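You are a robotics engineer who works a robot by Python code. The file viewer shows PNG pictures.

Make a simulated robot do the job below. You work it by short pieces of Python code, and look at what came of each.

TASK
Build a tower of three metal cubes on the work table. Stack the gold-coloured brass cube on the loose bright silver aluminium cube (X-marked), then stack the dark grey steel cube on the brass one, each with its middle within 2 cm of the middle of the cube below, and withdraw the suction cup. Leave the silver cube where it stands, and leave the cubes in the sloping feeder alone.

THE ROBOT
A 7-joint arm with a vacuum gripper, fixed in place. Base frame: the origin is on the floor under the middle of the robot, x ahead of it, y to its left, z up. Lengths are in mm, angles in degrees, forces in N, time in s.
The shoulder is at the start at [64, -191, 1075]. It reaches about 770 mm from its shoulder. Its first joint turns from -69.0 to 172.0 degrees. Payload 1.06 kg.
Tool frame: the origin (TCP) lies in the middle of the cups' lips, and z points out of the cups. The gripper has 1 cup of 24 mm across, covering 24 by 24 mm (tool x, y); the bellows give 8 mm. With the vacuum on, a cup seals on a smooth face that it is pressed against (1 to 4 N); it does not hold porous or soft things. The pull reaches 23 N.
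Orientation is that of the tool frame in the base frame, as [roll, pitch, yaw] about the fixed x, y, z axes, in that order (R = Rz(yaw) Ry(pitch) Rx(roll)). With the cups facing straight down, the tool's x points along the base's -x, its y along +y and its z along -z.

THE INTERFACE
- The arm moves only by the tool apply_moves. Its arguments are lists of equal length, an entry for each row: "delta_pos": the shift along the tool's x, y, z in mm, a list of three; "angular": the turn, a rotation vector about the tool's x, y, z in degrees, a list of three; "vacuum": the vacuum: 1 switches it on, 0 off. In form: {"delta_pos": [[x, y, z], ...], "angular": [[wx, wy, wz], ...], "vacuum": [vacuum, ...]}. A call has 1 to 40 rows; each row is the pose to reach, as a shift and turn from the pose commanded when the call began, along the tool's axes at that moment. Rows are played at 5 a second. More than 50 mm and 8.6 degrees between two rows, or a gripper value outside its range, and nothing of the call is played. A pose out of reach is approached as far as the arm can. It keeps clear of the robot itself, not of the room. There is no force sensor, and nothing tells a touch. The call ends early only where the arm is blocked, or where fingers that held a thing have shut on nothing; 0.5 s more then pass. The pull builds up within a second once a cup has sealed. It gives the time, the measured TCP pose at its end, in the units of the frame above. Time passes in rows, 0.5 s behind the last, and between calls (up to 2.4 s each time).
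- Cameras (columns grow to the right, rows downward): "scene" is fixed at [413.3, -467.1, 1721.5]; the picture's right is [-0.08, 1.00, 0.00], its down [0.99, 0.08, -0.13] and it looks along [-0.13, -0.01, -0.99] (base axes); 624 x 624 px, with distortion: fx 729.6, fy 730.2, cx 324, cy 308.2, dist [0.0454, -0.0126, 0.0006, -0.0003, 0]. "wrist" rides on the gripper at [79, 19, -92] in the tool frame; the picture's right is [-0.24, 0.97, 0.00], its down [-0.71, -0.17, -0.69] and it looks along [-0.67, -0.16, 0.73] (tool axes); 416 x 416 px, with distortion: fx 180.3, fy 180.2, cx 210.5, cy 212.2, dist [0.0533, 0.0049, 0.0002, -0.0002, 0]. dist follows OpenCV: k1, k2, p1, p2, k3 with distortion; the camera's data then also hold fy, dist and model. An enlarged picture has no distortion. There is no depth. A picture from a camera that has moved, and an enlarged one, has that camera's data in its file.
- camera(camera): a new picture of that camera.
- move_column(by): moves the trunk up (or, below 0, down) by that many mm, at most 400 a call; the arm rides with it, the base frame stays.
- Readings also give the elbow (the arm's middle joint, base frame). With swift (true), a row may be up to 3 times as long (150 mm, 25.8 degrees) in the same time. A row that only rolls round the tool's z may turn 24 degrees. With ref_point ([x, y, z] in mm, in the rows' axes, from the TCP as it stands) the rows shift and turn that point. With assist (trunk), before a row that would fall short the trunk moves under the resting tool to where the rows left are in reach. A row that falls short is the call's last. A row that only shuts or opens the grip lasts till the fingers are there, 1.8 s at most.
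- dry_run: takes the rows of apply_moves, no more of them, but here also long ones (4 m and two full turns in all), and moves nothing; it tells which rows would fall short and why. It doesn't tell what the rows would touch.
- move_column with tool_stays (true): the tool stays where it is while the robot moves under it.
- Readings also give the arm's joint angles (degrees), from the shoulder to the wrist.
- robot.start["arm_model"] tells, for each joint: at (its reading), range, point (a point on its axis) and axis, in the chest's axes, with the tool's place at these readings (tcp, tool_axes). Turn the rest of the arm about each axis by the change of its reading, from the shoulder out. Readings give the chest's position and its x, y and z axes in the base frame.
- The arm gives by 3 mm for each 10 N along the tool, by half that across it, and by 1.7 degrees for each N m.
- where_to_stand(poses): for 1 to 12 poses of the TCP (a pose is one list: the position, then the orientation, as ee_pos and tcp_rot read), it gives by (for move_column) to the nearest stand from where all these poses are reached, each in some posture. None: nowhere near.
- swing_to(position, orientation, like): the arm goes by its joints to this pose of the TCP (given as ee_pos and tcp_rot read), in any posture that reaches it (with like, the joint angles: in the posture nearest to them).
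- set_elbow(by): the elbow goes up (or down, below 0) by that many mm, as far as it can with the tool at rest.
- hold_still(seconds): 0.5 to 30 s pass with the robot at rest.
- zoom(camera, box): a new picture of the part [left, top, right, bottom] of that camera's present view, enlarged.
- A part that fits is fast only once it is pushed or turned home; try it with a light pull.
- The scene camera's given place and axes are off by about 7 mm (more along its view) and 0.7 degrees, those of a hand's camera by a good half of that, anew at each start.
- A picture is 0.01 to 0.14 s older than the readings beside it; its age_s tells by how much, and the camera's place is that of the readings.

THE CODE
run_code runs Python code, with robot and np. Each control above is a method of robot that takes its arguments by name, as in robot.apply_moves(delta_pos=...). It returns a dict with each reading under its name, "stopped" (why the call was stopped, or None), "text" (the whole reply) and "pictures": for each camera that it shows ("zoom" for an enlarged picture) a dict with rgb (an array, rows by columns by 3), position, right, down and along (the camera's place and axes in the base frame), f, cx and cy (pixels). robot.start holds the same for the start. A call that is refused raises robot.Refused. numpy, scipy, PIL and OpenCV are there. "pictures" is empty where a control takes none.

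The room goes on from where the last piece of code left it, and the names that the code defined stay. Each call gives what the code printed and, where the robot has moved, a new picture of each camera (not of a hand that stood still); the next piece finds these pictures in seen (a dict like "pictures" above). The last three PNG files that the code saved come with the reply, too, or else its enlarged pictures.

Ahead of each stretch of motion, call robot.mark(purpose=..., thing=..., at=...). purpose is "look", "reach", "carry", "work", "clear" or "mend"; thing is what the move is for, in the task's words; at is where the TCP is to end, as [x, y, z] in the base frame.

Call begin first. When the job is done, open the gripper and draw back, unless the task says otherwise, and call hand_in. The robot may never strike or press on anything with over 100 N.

Request:
begin()

```text
The code runs in /workdir/runs/start0.
clock: 0.0
ee_pos: [197.2, -273.7, 1131.3]
tcp_rot: [-180.0, 0.0, -179.9]
joint angles: [48.3, 107.7, 25.5, 124.5, -46.3, 114.4, -134.8]
elbow: [52.3, -474.1, 1183.2]
trunk travel left (down, up): [-370.0, 123.0]
chest position: [45.6, -0.4, 1083.8]
chest axes: [[0.8824, 0.0, -0.4705], [0.0, 1.0, 0.0], [0.4705, 0.0, 0.8824]]
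at 0 s; pictures: scene, wrist
```

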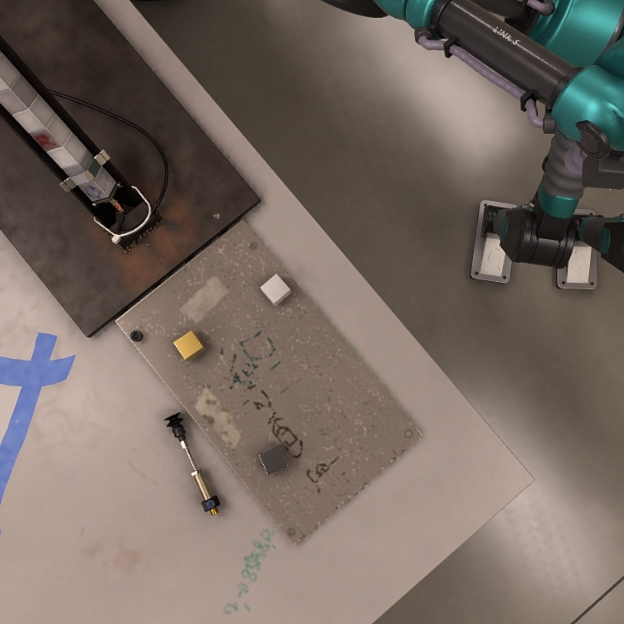

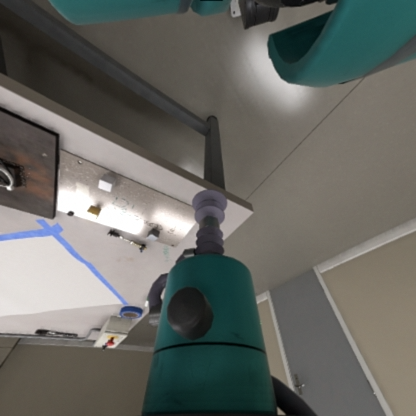

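```python
from PIL import Image
import cv2
print(robot.start.keys())
for k,v in robot.start.items():
    if k!='pictures': print(k,v)
for c,p in robot.start['pictures'].items():
    print(c,{k:v for k,v in p.items() if k!='rgb'})
Z={}
for n,(u,v) in dict(al=(275,290),br=(188,346),st=(273,459)).items():
    r=robot.zoom(camera='scene',box=[u-52,v-52,u+52,v+52])
    p=r['pictures']['zoom'];Z[n]=p
    print({k:v for k,v in p.items() if k!='rgb'},p['rgb'].shape)
    Image.fromarray(p['rgb']).save(f'z_{n}.png')
```

```text
dict_keys(['stopped', 'text', 'clock', 'ee_pos', 'tcp_rot', 'joint angles', 'elbow', 'trunk travel left (down, up)', 'chest position', 'chest axes', 'pictures', 'arm_model'])
stopped None
text clock: 0.0
ee_pos: [197.2, -273.7, 1131.3]
tcp_rot: [-180.0, 0.0, -179.9]
joint angles: [48.3, 107.7, 25.5, 124.5, -46.3, 114.4, -134.8]
elbow: [52.3, -474.1, 1183.2]
trunk travel left (down, up): [-370.0, 123.0]
chest position: [45.6, -0.4, 1083.8]
chest axes: [[0.8824, 0.0, -0.4705], [0.0, 1.0, 0.0], [0.4705, 0.0, 0.8824]]
clock 0.0
ee_pos [197.2, -273.7, 1131.3]
tcp_rot [-180.0, 0.0, -179.9]
joint angles [48.3, 107.7, 25.5, 124.5, -46.3, 114.4, -134.8]
elbow [52.3, -474.1, 1183.2]
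trunk travel left (down, up) [-370.0, 123.0]
chest position [45.6, -0.4, 1083.8]
chest axes [[0.8824, 0.0, -0.4705], [0.0, 1.0, 0.0], [0.4705, 0.0, 0.8824]]
arm_model {'at': [48.26, 107.73, 25.49, 124.45, -46.32, 114.37, -134.76], 'range': [[-66.0, 170.0], [-23.0, 147.0], [-147.0, 147.0], [2.0, 144.0], [-164.0, 164.0], [-115.0, 115.0], [-172.0, 172.0]], 'point': [[20.0, -124.4, 0.0], [20.0, -191.4, 0.0], [-0.6, -277.6, 18.3], [-40.1, -474.9, 88.3], [-7.5, -437.7, 167.8], [25.7, -273.5, 274.0], [51.6, -273.5, 225.5]], 'axis': [[0.0, -1.0, 0.0], [-0.6657, 0.0, -0.7462], [-0.2273, -0.9525, 0.2027], [-0.928, 0.2749, 0.2513], [0.3719, 0.6469, 0.6657], [-0.6261, 0.7043, -0.3346], [0.4708, -0.0005, -0.8822]], 'slides': [False, False, False, False, False, False, False], 'tcp': [111.9, -273.5, 112.6], 'tool_axes': [[-0.8822, 0.0002, -0.4708], [0.0004, 1.0, -0.0003], [0.4708, -0.0005, -0.8822]]}
scene {'position': array([ 413.3, -467.1, 1721.5]), 'right': array([-0.0801,  0.9968,  0.    ]), 'down': array([ 0.9887,  0.0795, -0.1274]), 'along': array([-0.127 , -0.0102, -0.9919]), 'f': 729.6, 'cx': 324.0, 'cy': 308.2, 'fy': 730.2, 'dist': array([ 0.0454, -0.0126,  0.0006, -0.0003,  0.    ]), 'model': 'radial', 'age_s': 0.025}
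wrist {'position': array([ 118.1, -255.6, 1223.4]), 'right': array([2.356e-01, 9.718e-01, 3.000e-04]), 'down': array([ 0.7075, -0.1717,  0.6856]), 'along': array([ 0.6662, -0.1613, -0.7281]), 'f': 180.3, 'cx': 210.5, 'cy': 212.2, 'fy': 180.2, 'dist': array([ 0.0533,  0.0049,  0.0002, -0.0002,  0.    ]), 'model': 'radial', 'age_s': 0.023}
{'position': array([ 413.3, -467.1, 1721.5]), 'right': array([-0.0801,  0.9968,  0.    ]), 'down': array([ 0.9887,  0.0795, -0.1274]), 'along': array([-0.127 , -0.0102, -0.9919]), 'f': 4378.9, 'cx': 605.7, 'cy': 421.1, 'age_s': 0.025} (624, 624, 3)
{'position': array([ 413.3, -467.1, 1721.5]), 'right': array([-0.0801,  0.9968,  0.    ]), 'down': array([ 0.9887,  0.0795, -0.1274]), 'along': array([-0.127 , -0.0102, -0.9919]), 'f': 4385.8, 'cx': 1127.2, 'cy': 85.3, 'age_s': 0.025} (624, 624, 3)
{'position': array([ 413.3, -467.1, 1721.5]), 'right': array([-0.0801,  0.9968,  0.    ]), 'down': array([ 0.9887,  0.0795, -0.1274]), 'along': array([-0.127 , -0.0102, -0.9919]), 'f': 4385.8, 'cx': 618.0, 'cy': -591.0, 'age_s': 0.025} (624, 624, 3)
at 0 s; pictures: z_al.png, z_br.png, z_st.png
```

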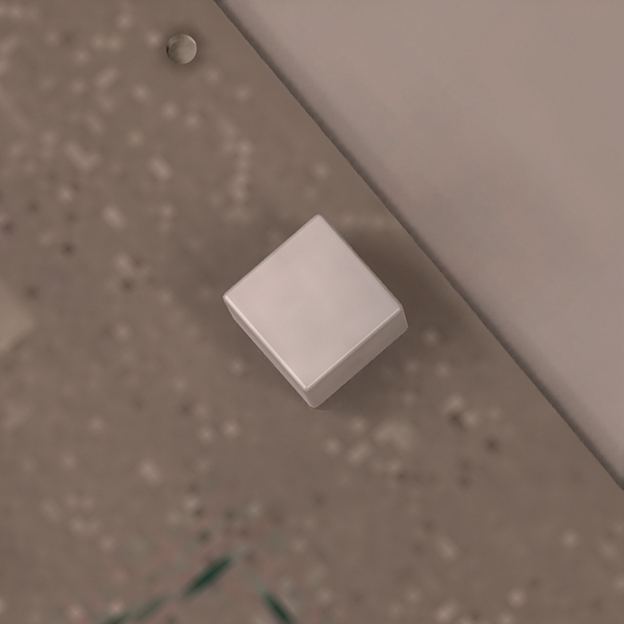

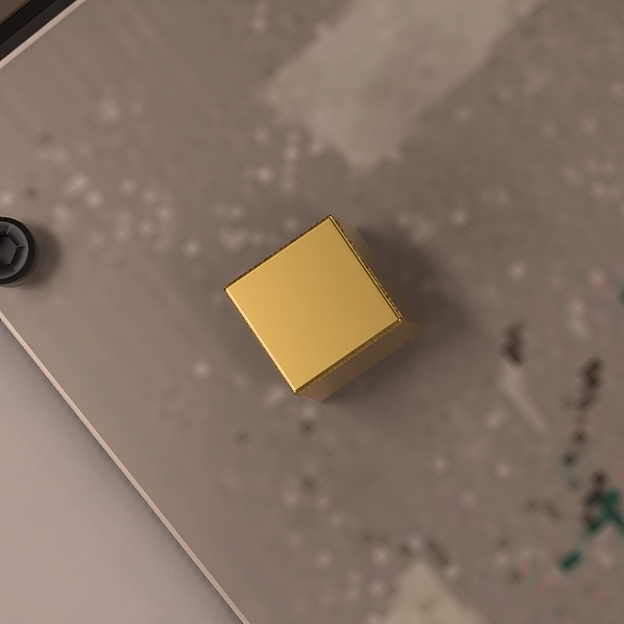

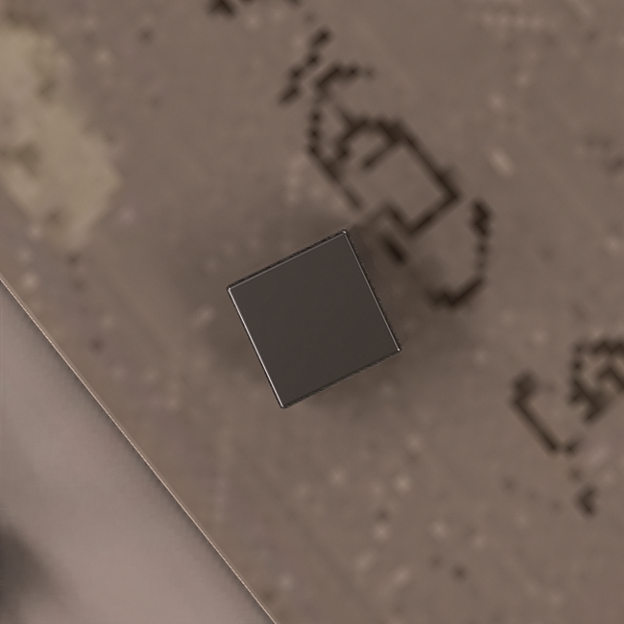

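```python
W={}
for n,(u,v) in dict(a=(100,196),b=(150,232)).items():
    r=robot.zoom(camera='wrist',box=[u-35,v-35,u+35,v+35])
    p=r['pictures']['zoom'];W[n]=p
    print({k:v for k,v in p.items() if k!='rgb'},p['rgb'].shape)
    Image.fromarray(p['rgb']).resize((832,832),Image.LANCZOS).save(f'w_{n}.png')
r=robot.zoom(camera='scene',box=[0,0,312,312])
Image.fromarray(r['pictures']['zoom']['rgb']).save('feeder.png')
```

```text
{'position': array([ 118.1, -255.6, 1223.4]), 'right': array([2.356e-01, 9.718e-01, 3.000e-04]), 'down': array([ 0.7075, -0.1717,  0.6856]), 'along': array([ 0.6662, -0.1613, -0.7281]), 'f': 1084.8, 'cx': 854.9, 'cy': 304.0, 'age_s': 0.023} (416, 416, 3)
{'position': array([ 118.1, -255.6, 1223.4]), 'right': array([2.356e-01, 9.718e-01, 3.000e-04]), 'down': array([ 0.7075, -0.1717,  0.6856]), 'along': array([ 0.6662, -0.1613, -0.7281]), 'f': 1076.5, 'cx': 564.3, 'cy': 90.5, 'age_s': 0.023} (416, 416, 3)
at 0 s; pictures: w_a.png, w_b.png, feeder.png
```

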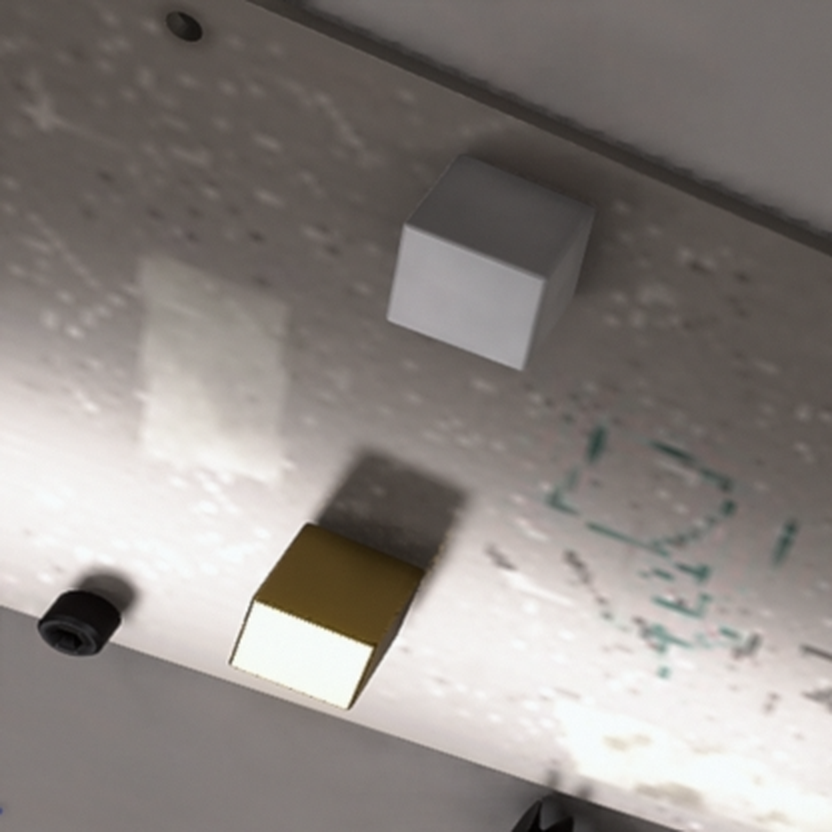

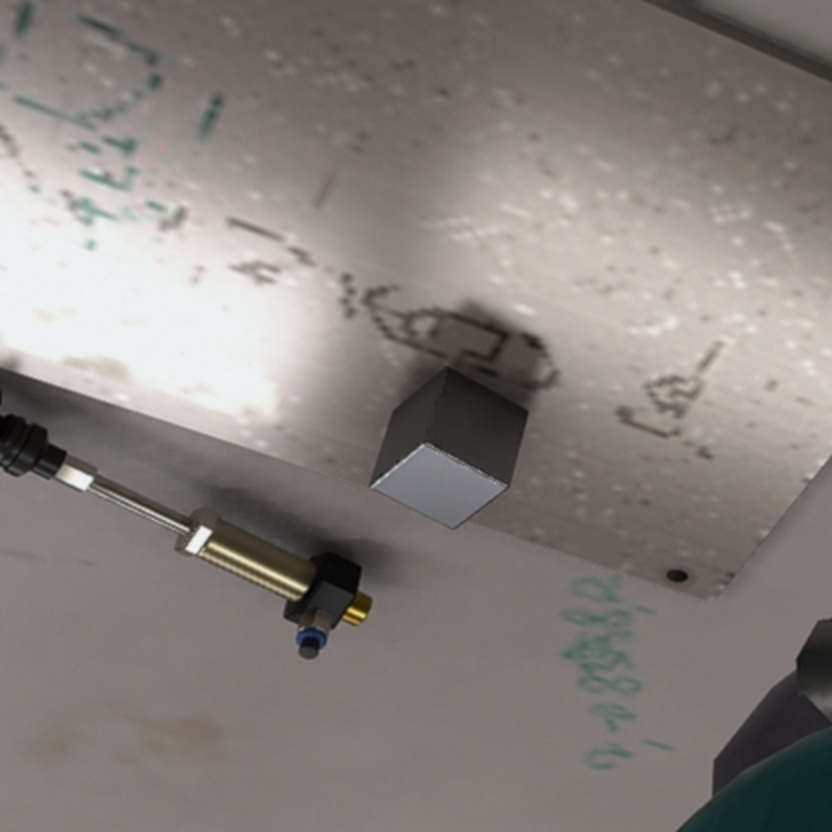

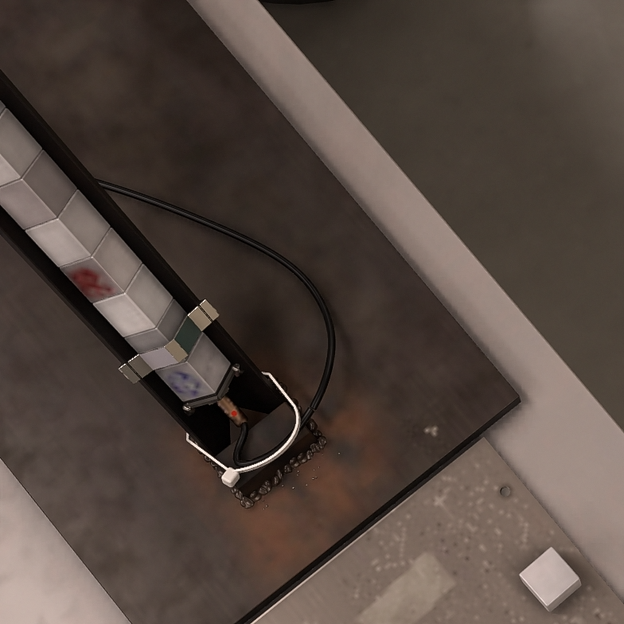

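```python
from scipy.optimize import least_squares
from scipy.spatial.transform import Rotation as Rot
def camR(p): 
    M=np.array([p['right'],p['down'],p['along']]).T
    U,_,Vt=np.linalg.svd(M); return U@Vt
def ray(p,uv):
    d=camR(p)@np.array([(uv[0]-p['cx'])/p['f'],(uv[1]-p['cy'])/p['f'],1]); return np.array(p['position']),d/np.linalg.norm(d)
def tri(rs):
    A=np.zeros((3,3));b=np.zeros(3)
    for o,d in rs:
        M=np.eye(3)-np.outer(d,d);A+=M;b+=M@o
    x=np.linalg.solve(A,b)
    return x,[np.linalg.norm(np.cross(x-o,d)) for o,d in rs]
S=dict(al=[(319,213),(403,304),(306,391),(222,298)],br=[(332,214),(404,320),(296,394),(224,289)],st=[(347,229),(401,350),(282,409),(227,288)])
Wp=dict(al=[(405,223),(545,277),(524,370),(387,320)],br=[(254,600),(375,645),(350,709),(229,663)],st=[(427,443),(507,484),(456,529),(370,487)])
wk=dict(al='a',br='a',st='b')
for n in S:
    P=[]
    for a,b in zip(S[n],Wp[n]):
        x,e=tri([ray(Z[n],a),ray(W[wk[n]],(np.array(b)+.5)/2-.5)]);P.append(x);print(n,x.round(1),np.round(e,1))
    P=np.array(P);print(' centre',P.mean(0).round(1),'sides',np.linalg.norm(P-np.roll(P,1,0),axis=1).round(1))
```

```text
al [ 272.2 -533.2  894.2] [0.6 0.6]
al [ 288.4 -515.7  894.2] [0.5 0.5]
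al [ 306.5 -532.7  893.4] [0.5 0.5]
al [ 290.  -550.2  893.8] [0.6 0.6]
 centre [ 289.3 -533.   893.9] sides [24.7 23.9 24.9 24. ]
br [ 345.  -623.   894.1] [1.3 1.3]
br [ 363.4 -607.8  892.9] [0.8 0.8]
br [ 379.3 -626.5  892.5] [1.2 1.2]
br [ 360.6 -642.2  892.8] [1.2 1.2]
 centre [ 362.1 -624.9  893.1] sides [24.8 23.9 24.5 24.3]
st [ 465.1 -513.   891.6] [0.8 0.8]
st [ 486.  -501.7  890.1] [0.1 0.1]
st [ 498.9 -522.2  890.3] [0.8 0.8]
st [ 477.6 -534.4  891.2] [0.7 0.7]
 centre [ 481.9 -517.8  890.8] sides [24.8 23.9 24.2 24.6]
at 0 s; pictures: none, as the robot has not moved
```

```python
r=robot.zoom(camera='wrist',box=[175,175,245,245]);cupz=r['pictures']['zoom']
print({k:v for k,v in cupz.items() if k!='rgb'})
Image.fromarray(cupz['rgb']).resize((832,832),Image.LANCZOS).save('cup.png')
print(r['text'])
r=robot.zoom(camera='wrist',box=[0,90,160,250]);fz=r['pictures']['zoom']
Image.fromarray(fz['rgb']).resize((832,832),Image.LANCZOS).save('fz.png')
def Rm(rpy): return Rot.from_euler('xyz',rpy,degrees=True).as_matrix()
for yaw in (180,150,120,210):
    print(yaw,robot.where_to_stand(poses=[[362,-625,890,180,0,yaw],[289,-533,915,180,0,yaw],[482,-518,888,180,0,yaw],[289,-533,1020,180,0,yaw]])['text'])
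p0=np.array(robot.start['ee_pos']);R0=Rm(robot.start['tcp_rot'])
def rows(p0,R0,poses):
    dp=[];an=[]
    for p,R in poses:
        dp.append((R0.T@(np.array(p)-p0)).tolist());an.append(Rot.from_matrix(R0.T@R).as_rotvec(degrees=True).tolist())
    return dp,an
for yaw in (180,150,120):
    R=Rm([180,0,yaw])
    dp,an=rows(p0,R0,[([289,-533,1000],R),([362,-625,940],R),([362,-625,885],R),([362,-625,950],R),([289,-533,950],R),([289,-533,910],R),([482,-518,950],R),([482,-518,885],R),([289,-533,980],R)])
    print(yaw,robot.dry_run(delta_pos=dp,angular=an,vacuum=[0]*len(dp))['text'])
```

```text
{'position': array([ 118.1, -255.6, 1223.4]), 'right': array([2.356e-01, 9.718e-01, 3.000e-04]), 'down': array([ 0.7075, -0.1717,  0.6856]), 'along': array([ 0.6662, -0.1613, -0.7281]), 'f': 1073.0, 'cx': 210.9, 'cy': 220.9, 'age_s': 0.023}
5.95 times; it has an f, cx and cy of its own
180 by: 0.0
150 by: 0.0
120 by: 0.0
210 by: 0.0
180 would fall short: row 1, 2, 3, 4, 5, 6, 7, 8, 9 (row 1: joint 6, 7 at its end (1 is at the shoulder); short by 129.0 mm and 0.0 degrees; another posture of the arm reaches the last pose; with assist the robot looks for a place from which the rows are in reach)
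150 would fall short: row 2, 3, 4, 5 (row 2: joint 7 at its end (1 is at the shoulder); short by 76.0 mm and 0.0 degrees; another posture of the arm reaches the last pose; with assist the robot looks for a place from which the rows are in reach)
120 every row is in reach
at 0 s; pictures: scene, wrist, cup.png, fz.png
```

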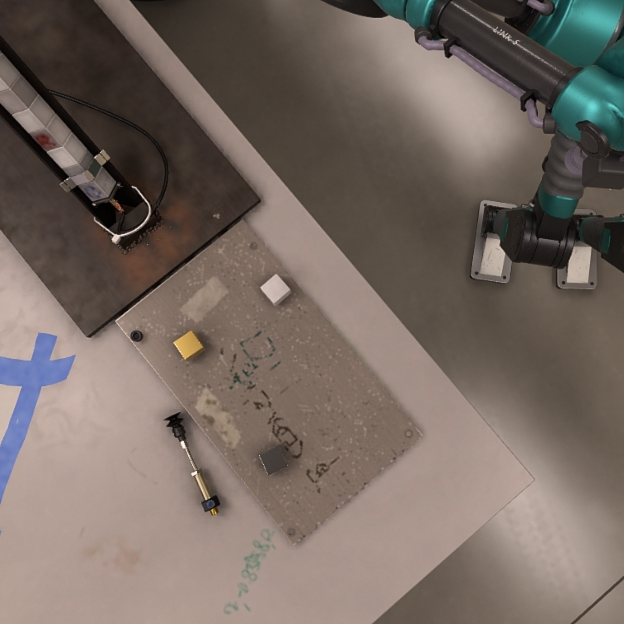

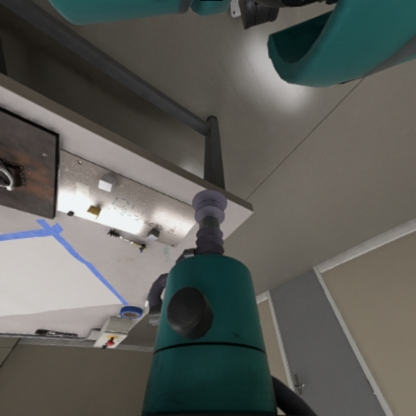

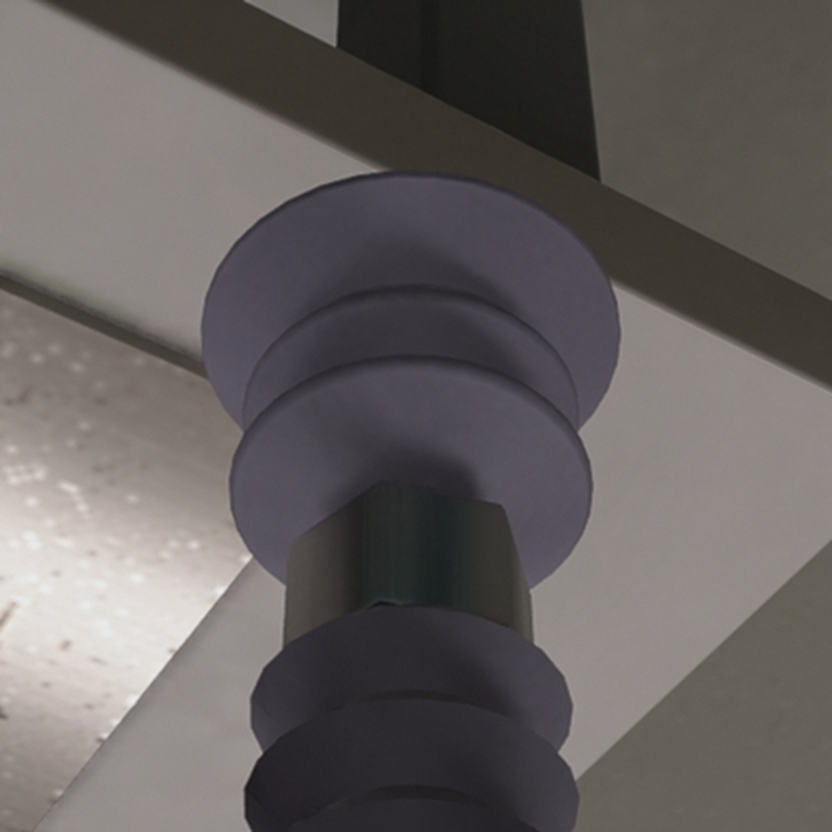

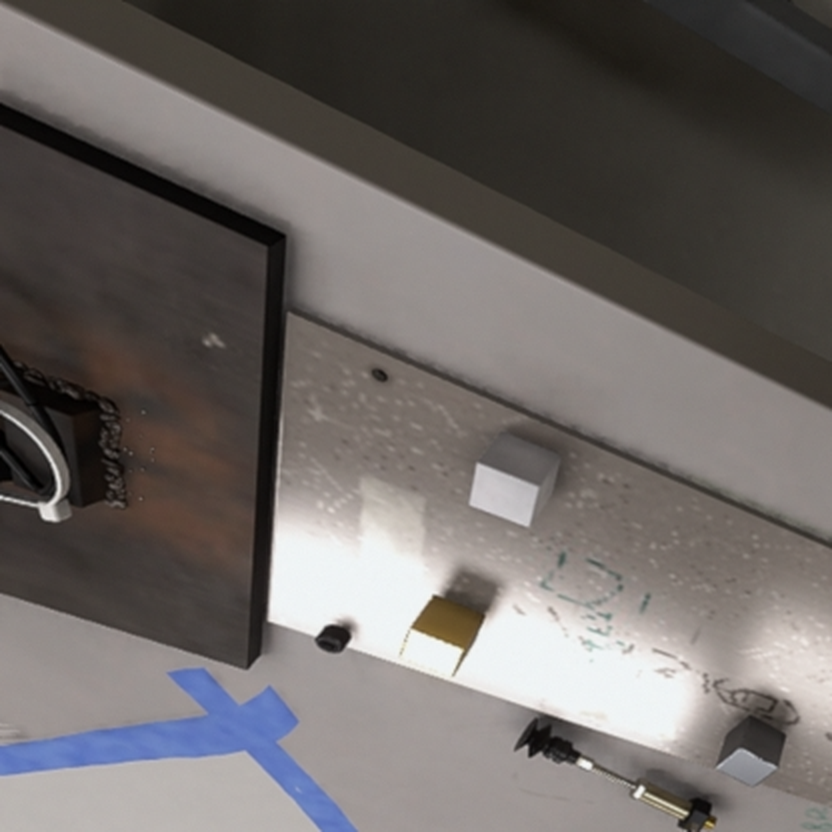

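```python
cmd_p=p0.copy();cmd_R=R0.copy()
def path(pts,yaws,vmax=40,n=None):
    # smooth timing along a polyline (corners already rounded by caller)
    pts=np.array(pts,float);s=np.r_[0,np.cumsum(np.linalg.norm(np.diff(pts,axis=0),axis=1))]
    if n is None: n=max(2,int(np.ceil(max(s[-1]/vmax,abs(yaws[1]-yaws[0])/7.5)*1.5)))
    out=[]
    for i in range(1,n+1):
        t=i/n;u=3*t*t-2*t**3
        out.append((np.array([np.interp(u*s[-1],s,pts[:,k]) for k in range(3)]),Rm([180,0,yaws[0]+u*(yaws[1]-yaws[0])])))
    return out
def go(poses,vac,dry=False):
    global cmd_p,cmd_R,last
    dp,an=rows(cmd_p,cmd_R,poses)
    v=vac if isinstance(vac,list) else [vac]*len(dp)
    if dry:
        t=robot.dry_run(delta_pos=dp,angular=an,vacuum=v)['text'];print(t);return t
    last=robot.apply_moves(delta_pos=dp,angular=an,vacuum=v)
    print(last['text'],last['stopped'])
    cmd_p,cmd_R=np.array(poses[-1][0]),poses[-1][1]
    return last
P=path([p0,[362,-625,940]],[180.1,110])
t=go(P+[([362,-625,885],Rm([180,0,110])),([362,-625,950],Rm([180,0,110])),([289,-533,950],Rm([180,0,118])),([289,-533,910],Rm([180,0,118])),([482,-518,950],Rm([180,0,110])),([482,-518,885],Rm([180,0,110])),([289,-533,980],Rm([180,0,128])),([289,-533,935],Rm([180,0,128]))],0,dry=True)
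if 'every row' in t:
    robot.mark(purpose='reach',thing='brass cube',at=[362,-625,893])
    go(P,0)
```

```text
every row is in reach
clock: 3.9
ee_pos: [361.3, -624.5, 940.5]
tcp_rot: [-179.9, 0.0, 109.9]
joint angles: [77.6, 80.7, -23.3, 50.4, -112.4, 106.0, -147.0]
elbow: [128.9, -488.0, 1055.2]
joints allow a turn about the tool's z of: [320.0, -20.0]
trunk travel left (down, up): [-370.0, 123.0]
chest position: [45.5, -0.4, 1083.7]
chest axes: [[0.8824, 0.0, -0.4706], [0.0, 1.0, 0.0], [0.4706, 0.0, 0.8824]] None
at 4 s; pictures: scene, wrist
```

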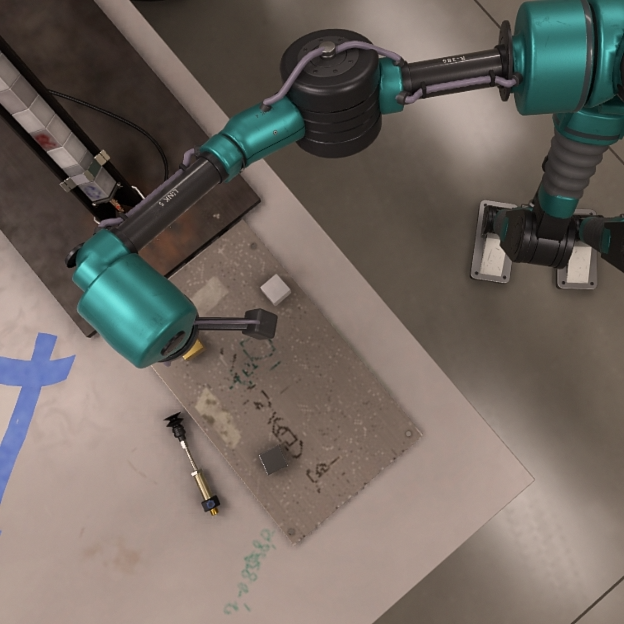

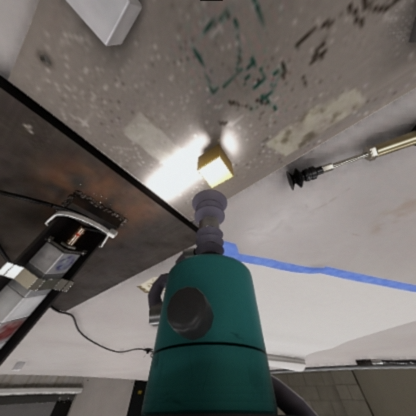

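```python
h1=last
H={}
for n,b in dict(br=[180,135,250,205],al=[70,0,150,80],cup=[175,175,245,245]).items():
    p=robot.zoom(camera='wrist',box=b)['pictures']['zoom'];H[n]=p
    print({k:v for k,v in p.items() if k!='rgb'})
    Image.fromarray(p['rgb']).resize((832,832),Image.LANCZOS).save(f'h_{n}.png')
```

```text
{'position': array([ 351.5, -545.5, 1031.1]), 'right': array([ 9.941e-01,  1.091e-01, -4.000e-04]), 'down': array([ 0.0795, -0.7223,  0.687 ]), 'along': array([ 0.0748, -0.6829, -0.7267]), 'f': 1074.2, 'cx': 181.1, 'cy': 457.3, 'age_s': 0.042}
{'position': array([ 351.5, -545.5, 1031.1]), 'right': array([ 9.941e-01,  1.091e-01, -4.000e-04]), 'down': array([ 0.0795, -0.7223,  0.687 ]), 'along': array([ 0.0748, -0.6829, -0.7267]), 'f': 981.0, 'cx': 721.2, 'cy': 1078.3, 'age_s': 0.042}
{'position': array([ 351.5, -545.5, 1031.1]), 'right': array([ 9.941e-01,  1.091e-01, -4.000e-04]), 'down': array([ 0.0795, -0.7223,  0.687 ]), 'along': array([ 0.0748, -0.6829, -0.7267]), 'f': 1073.0, 'cx': 210.9, 'cy': 220.9, 'age_s': 0.042}
at 4 s; pictures: h_br.png, h_al.png, h_cup.png
```

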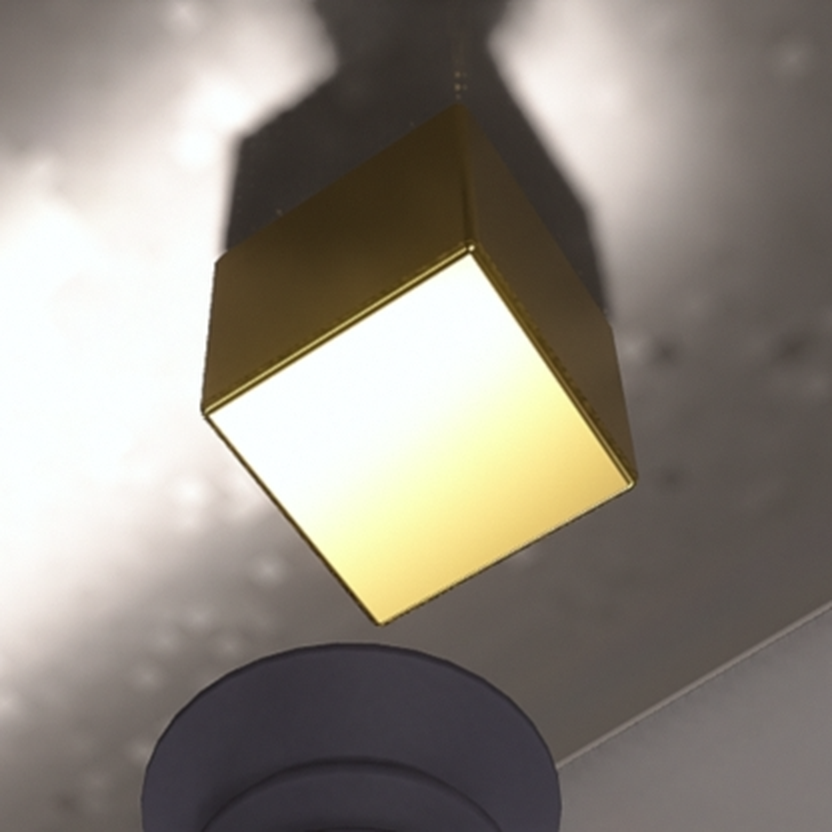

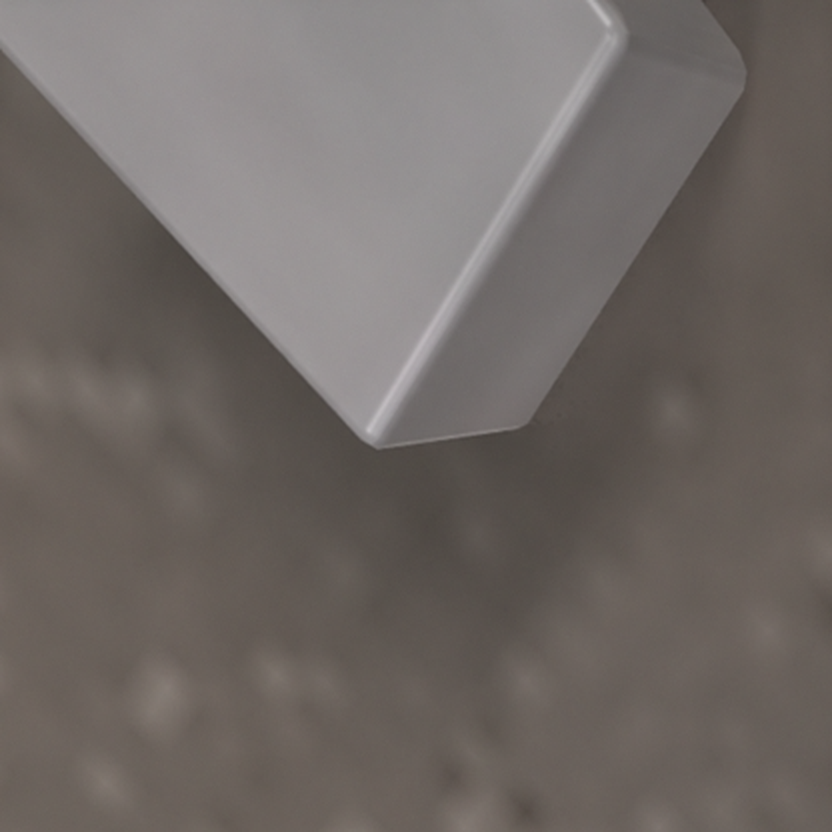

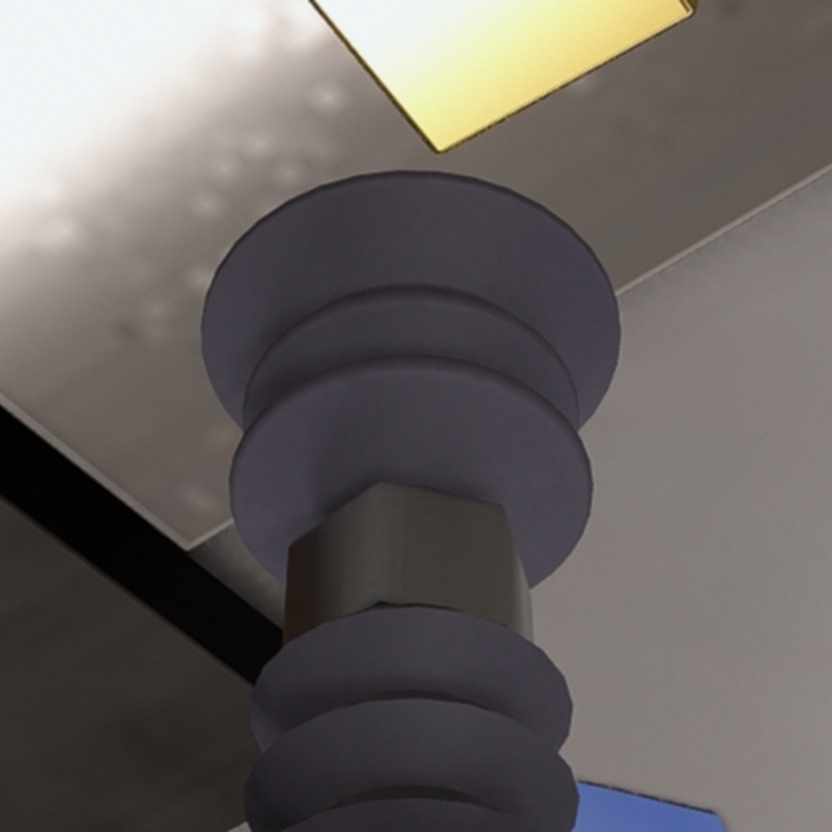

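```python
def h2(uv): return (np.array(uv,float)+.5)/2-.5
obs=[] # (pic, pose id, cube, corner, level, uv, sigma px)
for n in S:
    for i in range(4):
        obs.append((Z[n],'s',n,i,0,np.array(S[n][i],float),1.2))
        obs.append((W[wk[n]],0,n,i,0,h2(Wp[n][i]),0.9))
obs+=[(Z['al'],'s','al',1,1,np.array((408,327.)),1.5),(Z['al'],'s','al',2,1,np.array((313,409.)),1.5)]
for n,i,uv in [('al',0,(463,154)),('al',1,(595,207)),('br',0,(307,523)),('br',1,(424,570)),('st',0,(449,367)),('st',1,(528,412))]:
    obs.append((W[wk[n]],0,n,i,1,h2(uv),1.2))
for n,i,l,uv in [('br',0,0,(203,411)),('br',1,0,(471,245)),('br',2,0,(636,484)),('br',3,0,(380,627)),('br',0,1,(216,262)),('br',1,1,(460,100)),('br',2,1,(610,325)),('al',3,0,(374,443)),('al',2,0,(622,35)),('al',3,1,(528,425)),('al',2,1,(746,76))]:
    obs.append((H[n],1,n,i,l,h2(uv),2.0))
poses={0:robot.start,1:h1}
# cup rim points
from scipy.ndimage import map_coordinates,gaussian_filter
g=gaussian_filter(H['cup']['rgb'].astype(float),(0.7,0.7,0))
rim=[]
for a in np.radians(np.arange(-15,196,10)):
    c=h2((411,332));rr=np.linspace(0.93,1.07,57)
    xs=c[0]+rr*104.5*np.cos(a);ys=c[1]-rr*80.5*np.sin(a)
    v=map_coordinates(g[...,0],[ys,xs],order=3);k=np.argmax(np.abs(np.gradient(v)));rim.append((xs[k],ys[k]))
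rim=np.array(rim)
names=['al','br','st']
def cam(p,pid,x):
    R=camR(p);o=np.array(p['position'],float)
    if pid=='s': return o+R@x[0:3],R@Rot.from_rotvec(x[3:6],degrees=True).as_matrix()
    o=o+R@x[6:9];R=R@Rot.from_rotvec(x[9:12],degrees=True).as_matrix()
    if pid is not None:
        e=x[24+6*pid:30+6*pid];D=Rot.from_rotvec(e[3:],degrees=True).as_matrix();t=np.array(poses[pid]['ee_pos'])
        o=t+D@(o-t)+e[:3];R=D@R
    return o,R
def proj(p,pid,x,X):
    o,R=cam(p,pid,x);c=(np.array(X)-o)@R
    return c[...,:2]/c[...,2:]*p['f']+[p['cx'],p['cy']]
def corner(x,n,i,l):
    k=12+3*names.index(n);a=np.radians(x[k+2]+180-90*i);s=x[22]
    return np.array([x[k]+s/2**.5*np.cos(a),x[k+1]+s/2**.5*np.sin(a),x[21]-l*x[23]])
def res(x):
    r=[]
    for p,pid,n,i,l,uv,sg in obs: r+=list((proj(p,pid,x,corner(x,n,i,l))-uv)/sg)
    p=H['cup'];o,R=cam(p,None,x);Rt=Rm(h1['tcp_rot']);t=np.array(h1['ee_pos'])
    o=Rt.T@(o-t);d=(Rt.T@R@np.c_[(rim-[p['cx'],p['cy']])/p['f'],np.ones(len(rim))].T).T
    Q=o+d*((-0.3-o[2])/d[:,2])[:,None];r+=list((np.hypot(Q[:,0],Q[:,1])-12)/0.3)
    r+=list(x[0:3]/[4,4,7])+list(x[3:6]/.45)+list(x[6:9]/[2.5,2.5,4])+list(x[9:12]/.27)+[(x[23]-x[22])/.3]
    for j in poses: r+=list(x[24+6*j:30+6*j]/[.3,.3,.3,.07,.07,.07])
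    return np.array(r)
x0=np.zeros(24+6*len(poses));x0[12:24]=[289,-533,0,362,-625,-6,482,-518,-16,893,24.5,24.5]
def fit(x0):
    f=least_squares(res,x0);x=f.x;sd=np.sqrt(np.diag(np.linalg.inv(f.jac.T@f.jac)))
    np.set_printoptions(suppress=True,precision=2,linewidth=150)
    print('cost',2*f.cost,len(f.fun));print('scene',x[:6],'wrist',x[6:12],sd[6:12]);print('cubes',x[12:24]);print('sd',sd[12:24]);print(x[24:]);print(f.fun[:2*len(obs)+len(rim)])
    return x
X=fit(x0)
```

```text
cost 52.11299681474656 133
scene [-1.72  3.83 -7.02 -0.09 -0.24 -0.32] wrist [ 2.05  1.58 -2.76 -0.03 -0.12  0.31] [0.23 0.25 0.89 0.1  0.1  0.13]
cubes [ 293.54 -539.33    1.54  367.62 -632.75   -4.77  489.12 -522.62  -14.47  886.33   24.71   24.78]
sd [0.37 0.52 0.27 0.37 0.72 0.3  0.7  0.86 0.37 0.94 0.08 0.2 ]
[-0.03 -0.06  0.02  0.01 -0.01 -0.02  0.    0.07 -0.03  0.    0.01 -0.  ]
[-0.47  0.32 -0.29  0.39 -0.82  2.54  0.35  0.82  0.23 -0.22 -0.13  0.21  0.64 -1.15  0.1  -0.33 -0.88  0.79 -0.   -1.41 -1.03 -0.51  0.71  0.38
  0.13 -0.22 -0.28  0.34  0.43 -0.12  0.64  0.62 -0.94  0.95 -1.32 -0.68  0.52  0.27  1.47  1.68  0.65 -0.72 -1.08  0.46  0.3  -0.36 -0.18 -0.26
  0.11 -0.77  1.42 -1.18 -1.05 -0.81 -0.18 -0.46  0.48 -0.67  0.36 -0.26 -0.55 -0.42  0.6  -0.24 -0.45 -0.17 -0.04 -1.01  0.2  -0.38 -0.16 -0.27
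  0.12 -0.19 -0.2   0.29  0.06  1.27  0.29  1.27  0.61 -0.73 -1.26  0.65  0.52 -0.78  0.24  0.02 -0.07 -0.03 -0.06  0.02  0.02  0.02  0.03  0.03
  0.02  0.09  0.06  0.11  0.07  0.03  0.01  0.01 -0.06  0.01  0.11  0.25]
at 4 s; pictures: none, as the robot has not moved
```

```python
robot.mark(purpose='reach',thing='brass cube',at=[367.6,-632.8,886])
go(path([cmd_p,[367,-631.6,915],[368.1,-633.1,899]],[110,110],n=4),0)
h2r=last
p=robot.zoom(camera='wrist',box=[175,155,245,225])['pictures']['zoom'];H2=p
im=cv2.resize(p['rgb'],(832,832),interpolation=cv2.INTER_CUBIC)
Image.fromarray(im).save('h2.png')
for l in (0,1):
    for i in range(4):
        print(i,l,(proj(p,None,X,corner(X,'br',i,l))+.5)*2-.5)
```

```text
clock: 5.0
ee_pos: [368.1, -634.2, 899.2]
tcp_rot: [-179.9, 0.0, 109.9]
joint angles: [74.3, 78.4, -24.2, 45.9, -111.9, 100.2, -149.1]
elbow: [135.4, -483.2, 1043.2]
joints allow a turn about the tool's z of: [320.0, -20.0]
trunk travel left (down, up): [-370.0, 123.0]
chest position: [45.6, -0.4, 1083.7]
chest axes: [[0.8823, 0.0, -0.4706], [0.0, 1.0, 0.0], [0.4706, 0.0, 0.8823]] None
0 0 [107.7  372.27]
1 0 [445.82 168.58]
2 0 [664.52 457.76]
3 0 [344.86 622.5 ]
0 1 [145.61 162.96]
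1 1 [442.5  -28.72]
2 1 [635.76 244.57]
3 1 [353.21 403.58]
at 5 s; pictures: scene, wrist, h2.png
```

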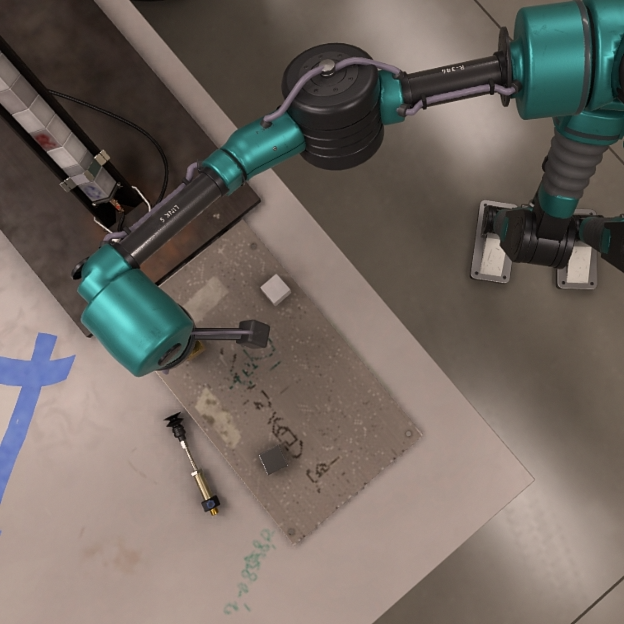

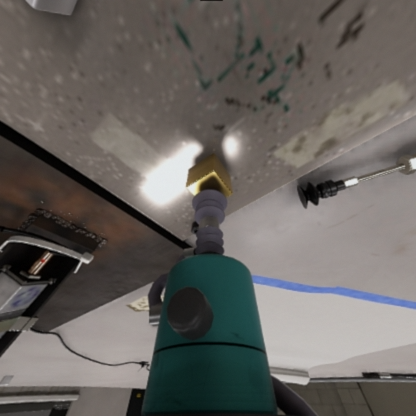

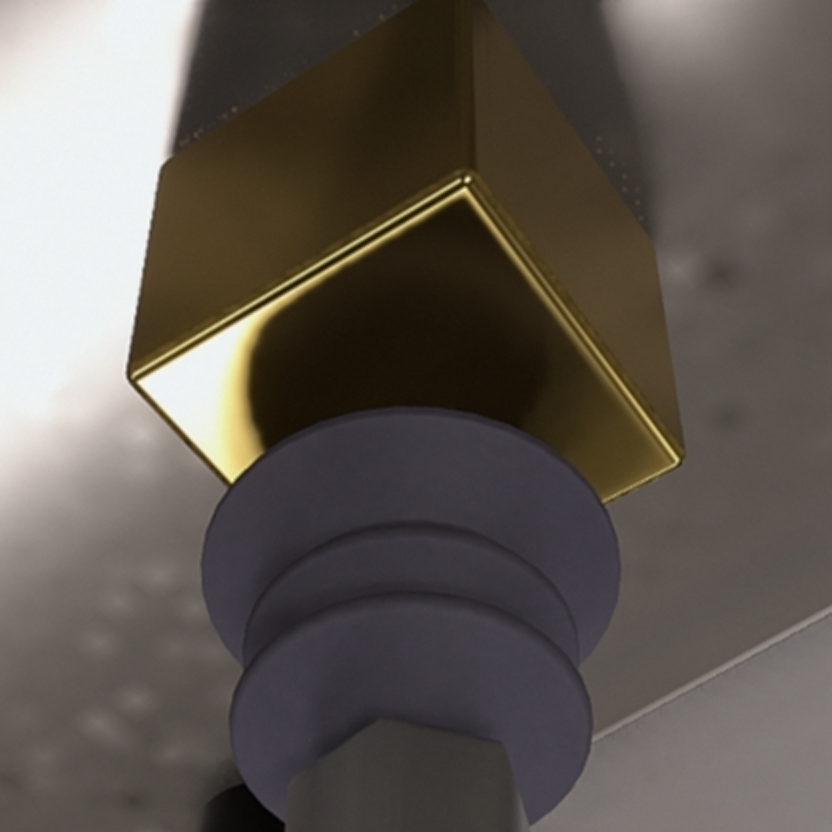

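```python
poses[2]=h2r
for n,i,l,uv in [('br',0,0,(129,376)),('br',1,0,(467,177)),('br',2,0,(684,461)),('br',0,1,(162,166)),('br',2,1,(654,245))]:
    obs.append((H2,2,n,i,l,h2(uv),2.0))
_res=res
def res(x):
    r=_res(x);r[-6*len(poses):]*=0.55;return r
X=fit(np.r_[X,np.zeros(6)])
for k,p in ((0,W['a']),(1,H['br']),(2,H2)):
    Rt=Rm(poses[k]['tcp_rot']);print(Rt.T@(p['position']-poses[k]['ee_pos']),(Rt.T@camR(p)).round(4).tolist())
print('true tcp',np.array(h2r['ee_pos'])+X[36:39],cmd_p)
```

```text
cost 55.99022271112478 149
scene [-1.94  4.08 -7.62 -0.1  -0.23 -0.35] wrist [ 1.94  1.48 -2.7  -0.07 -0.07  0.27] [0.29 0.29 0.9  0.13 0.13 0.14]
cubes [ 294.05 -539.44    1.58  368.26 -632.88   -4.69  489.79 -522.61  -14.43  886.19   24.72   24.84]
sd [0.43 0.6  0.27 0.43 0.79 0.27 0.73 0.89 0.37 1.01 0.09 0.19]
[-0.06 -0.19  0.07  0.03  0.   -0.04  0.57  0.11 -0.01  0.01 -0.   -0.01 -0.59  0.11 -0.09 -0.02  0.   -0.01]
[-0.47  0.3  -0.3   0.46 -0.83  2.51  0.37  0.88  0.24 -0.27 -0.13  0.25  0.66 -1.19  0.08 -0.27 -0.9   0.84 -0.07 -1.33 -1.   -0.52  0.68  0.41
  0.22 -0.19 -0.29  0.37  0.47 -0.02  0.61  0.69 -0.97  0.99 -1.27 -0.71  0.46  0.27  1.51  1.62  0.63 -0.74 -1.04  0.39  0.29 -0.34 -0.14 -0.3
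  0.08 -0.8   1.41 -1.23 -1.04 -0.85 -0.16 -0.5   0.44 -0.69  0.34 -0.32 -0.52 -0.5   0.62 -0.34 -0.35 -0.06  0.03 -0.9   0.27 -0.35 -0.06 -0.24
  0.18 -0.19 -0.17  0.29  0.08  1.2   0.29  1.31  0.66 -0.68 -1.26  0.58  0.56 -0.83 -0.3   0.13  0.02 -0.89 -0.14  0.14  0.31  0.04 -0.39  0.6
  0.22 -0.   -0.09 -0.05 -0.08  0.    0.01  0.02  0.03  0.03  0.03  0.1   0.06  0.11  0.07  0.03 -0.   -0.01 -0.08 -0.02  0.08  0.22]
[ 79.07  18.24 -92.1 ] [[-0.2373, -0.7072, -0.666], [0.9714, -0.173, -0.1625], [-0.0003, -0.6855, 0.7281]]
[ 77.62  17.52 -90.63] [[-0.2357, -0.7062, -0.6676], [0.9718, -0.1723, -0.1609], [-0.0014, -0.6867, 0.727]]
[ 77.88  18.57 -91.53] [[-0.2348, -0.7064, -0.6678], [0.972, -0.1708, -0.1611], [-0.0002, -0.6869, 0.7267]]
true tcp [ 367.51 -634.09  899.11] [ 368.1 -633.1  899. ]
at 5 s; pictures: none, as the robot has not moved
```

```python
pics={0:W['a'],1:H['br'],2:H2}
Rn=Rot.from_matrix([Rm(poses[k]['tcp_rot']).T@camR(pics[k]) for k in pics]).mean().as_matrix()
tn=np.array([78.7,18.7,-91.8])
def tool(pid,x):
    e=x[24+6*pid:30+6*pid]
    return np.array(poses[pid]['ee_pos'])+e[:3],Rot.from_rotvec(e[3:],degrees=True).as_matrix()@Rm(poses[pid]['tcp_rot'])
def mount(x): return tn+Rn@x[6:9],Rn@Rot.from_rotvec(x[9:12],degrees=True).as_matrix()
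def cam(p,pid,x):
    if pid=='s':
        R=camR(p);return np.array(p['position'])+R@x[0:3],R@Rot.from_rotvec(x[3:6],degrees=True).as_matrix()
    o,R=mount(x)
    if pid=='t': return o,R
    t,Rt=tool(pid,x);return t+Rt@o,Rt@R
def res(x):
    r=[]
    for p,pid,n,i,l,uv,sg in obs: r+=list((proj(p,pid,x,corner(x,n,i,l))-uv)/sg)
    p=H['cup'];o,R=mount(x)
    d=(R@np.c_[(rim-[p['cx'],p['cy']])/p['f'],np.ones(len(rim))].T).T
    Q=o+d*((-0.3-o[2])/d[:,2])[:,None];r+=list((np.hypot(Q[:,0],Q[:,1])-12)/0.2)
    r+=list(x[0:3]/[4,4,7])+list(x[3:6]/.45)+list(x[6:9]/[2.5,2.5,4])+list(x[9:12]/.27)+[(x[23]-x[22])/.3]
    for j in poses:
        r+=list(x[24+6*j:30+6*j]/[.5,.5,.5,.07,.07,.07])
        t,Rt=tool(j,x);r+=list((t+Rt@tn-pics[j]['position'])/.5)+list(Rot.from_matrix((Rt@Rn).T@camR(pics[j])).as_rotvec(degrees=True)/.07)
    return np.array(r)
X=fit(X)
for j in poses: print(tool(j,X)[0])
d=np.array([X[15],X[16],X[21]])-tool(2,X)[0];print('cube-tcp',d)
```

```text
cost 70.71157369999693 167
scene [-2.23  4.08 -5.32 -0.11 -0.25 -0.16] wrist [ 1.5   1.8  -1.1  -0.04 -0.25  0.44] [0.19 0.21 0.63 0.09 0.09 0.12]
cubes [ 293.96 -539.81    1.39  367.68 -633.29   -4.91  489.26 -523.66  -14.61  886.06   24.65   24.78]
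sd [0.32 0.41 0.26 0.29 0.58 0.26 0.62 0.7  0.37 0.75 0.08 0.18]
[-0.32 -0.38  0.16  0.    0.04 -0.06  0.06 -0.66 -0.63 -0.   -0.04  0.02 -0.25 -0.34 -0.12 -0.02  0.02  0.03]
[-0.45  0.37 -0.28  0.46 -0.86  2.53  0.34  0.88  0.25 -0.28 -0.15  0.22  0.72 -1.16  0.1  -0.31 -0.91  0.89 -0.08 -1.37 -1.11 -0.5   0.61  0.39
  0.15 -0.24 -0.37  0.31  0.49 -0.06  0.57  0.61 -0.99  1.01 -1.26 -0.66  0.42  0.24  1.49  1.68  0.65 -0.8  -1.04  0.42  0.34 -0.34 -0.12 -0.27
  0.13 -0.79  1.49 -1.25 -1.01 -0.85 -0.16 -0.5   0.45 -0.72  0.32 -0.33 -0.5  -0.47  0.62 -0.31 -0.26 -0.12  0.08 -0.96  0.31 -0.4   0.01 -0.29
  0.29 -0.19 -0.1   0.3   0.14  1.2   0.33  1.27  0.56 -0.69 -1.19  0.65  0.51 -0.72 -0.56  0.23 -0.03 -1.09  0.08  0.22  0.12  0.08 -0.24  0.6
  0.43  0.1  -0.04  0.01 -0.05  0.06  0.05  0.05  0.05  0.04  0.02  0.11  0.06  0.13  0.07  0.02 -0.    0.01 -0.07  0.04  0.21  0.44]
[ 196.88 -274.08 1131.46]
[ 361.36 -625.16  939.87]
[ 367.85 -634.54  899.08]
cube-tcp [ -0.18   1.26 -13.02]
at 5 s; pictures: none, as the robot has not moved
```

```python
R110=Rm([180,0,110])
q=cmd_p+[-0.2,1.1,0]
robot.mark(purpose='reach',thing='brass cube',at=[367.7,-633.3,883])
go([(q+[0,0,-6],R110),(q+[0,0,-12],R110),(q+[0,0,-15],R110),(q+[0,0,-16.5],R110)],[0,0,1,1])
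g1=last
def wz(name,box=[175,165,245,235]):
    p=robot.zoom(camera='wrist',box=box)['pictures']['zoom']
    Image.fromarray(cv2.resize(p['rgb'],(832,832),interpolation=cv2.INTER_CUBIC)).save(name+'.png');return p
G1=wz('g1')
```

```text
clock: 6.0
ee_pos: [368.7, -631.4, 885.5]
tcp_rot: [179.9, 0.2, 109.8]
joint angles: [70.6, 78.7, -24.2, 46.5, -109.2, 97.5, -148.4]
elbow: [132.3, -483.5, 1043.4]
joints allow a turn about the tool's z of: [320.0, -20.0]
trunk travel left (down, up): [-370.0, 123.0]
chest position: [45.3, 0.0, 1083.8]
chest axes: [[0.8825, -0.0002, -0.4703], [0.0, 1.0, -0.0004], [0.4703, 0.0004, 0.8825]] None
at 6 s; pictures: scene, wrist, g1.png
```

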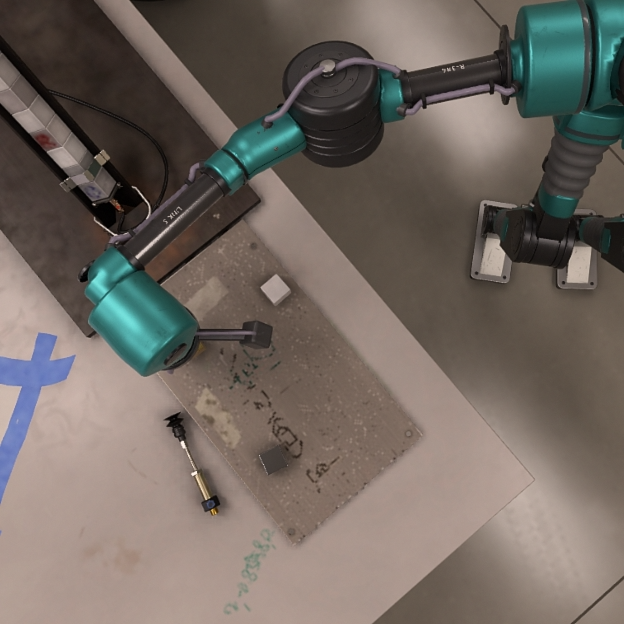

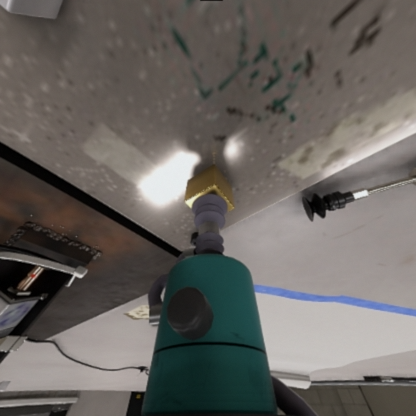

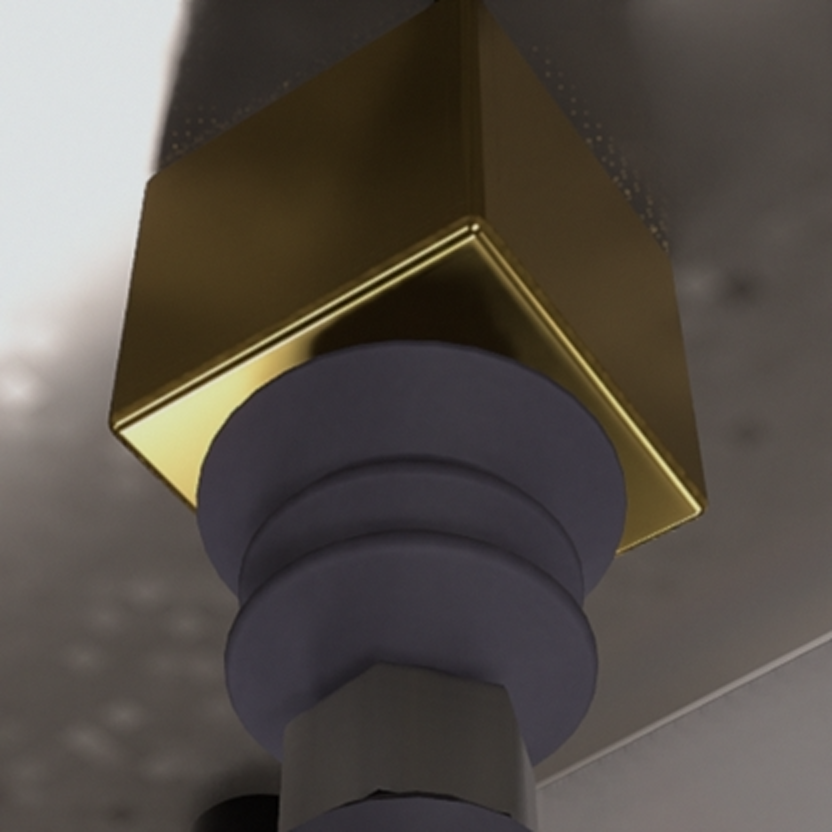

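```python
def cube_tool(p,cs,x=None,s=None):
    x=X if x is None else x
    def c(y,i,l):
        ss=x[22] if s is None else s
        a=np.radians(y[3]+90*i);return np.array([y[0]+ss/2**.5*np.cos(a),y[1]+ss/2**.5*np.sin(a),y[2]+l*ss*x[23]/x[22]])
    f=least_squares(lambda y:np.concatenate([proj(p,'t',x,c(y,i,l))-h2(uv) for i,l,uv in cs]),[0,0,0,-65])
    print('cube in tool',f.x,'res',f.fun);return f.x
cube_tool(H2,[(0,0,(129,376)),(1,0,(467,177)),(2,0,(684,461)),(0,1,(162,166)),(2,1,(654,245))])
cube_tool(G1,[(0,0,(111,426)),(1,0,(475,226)),(2,0,(707,511)),(0,1,(148,180)),(2,1,(671,258))])
print({k:v for k,v in G1.items() if k!='rgb'}, G1['position']-Rm(g1['tcp_rot'])@tn)
for z in (0,-2,-4,-6):
    a=np.linspace(0,6.28,200);u=(proj(G1,'t',X,np.c_[12*np.cos(a),12*np.sin(a),0*a+z-.3])+.5)*2-.5;print(z,u.min(0),u.max(0))
G1b=wz('g1b')
```

```text
cube in tool [  0.99   0.28  13.39 -65.19] res [-0.23  0.56  0.24 -2.03  0.13 -0.02  0.61  0.66 -0.81  1.24]
cube in tool [ -0.56   0.07  -0.64 -65.23] res [-0.41  0.56  0.02 -2.83  0.03 -0.17  0.76  0.89 -0.36  2.25]
{'position': array([ 359. , -552.1,  978. ]), 'right': array([0.99, 0.11, 0.  ]), 'down': array([ 0.08, -0.72,  0.69]), 'along': array([ 0.08, -0.68, -0.73]), 'f': 1073.0, 'cx': 210.9, 'cy': 280.1, 'age_s': 0.029} [ 368.32 -632.73  886.44]
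0 [200.83 288.59] [619.92 607.58]
-2 [198.28 311.08] [622.39 630.79]
-4 [195.66 334.16] [624.92 654.53]
-6 [192.98 357.85] [627.51 678.8 ]
at 6 s; pictures: g1b.png
```

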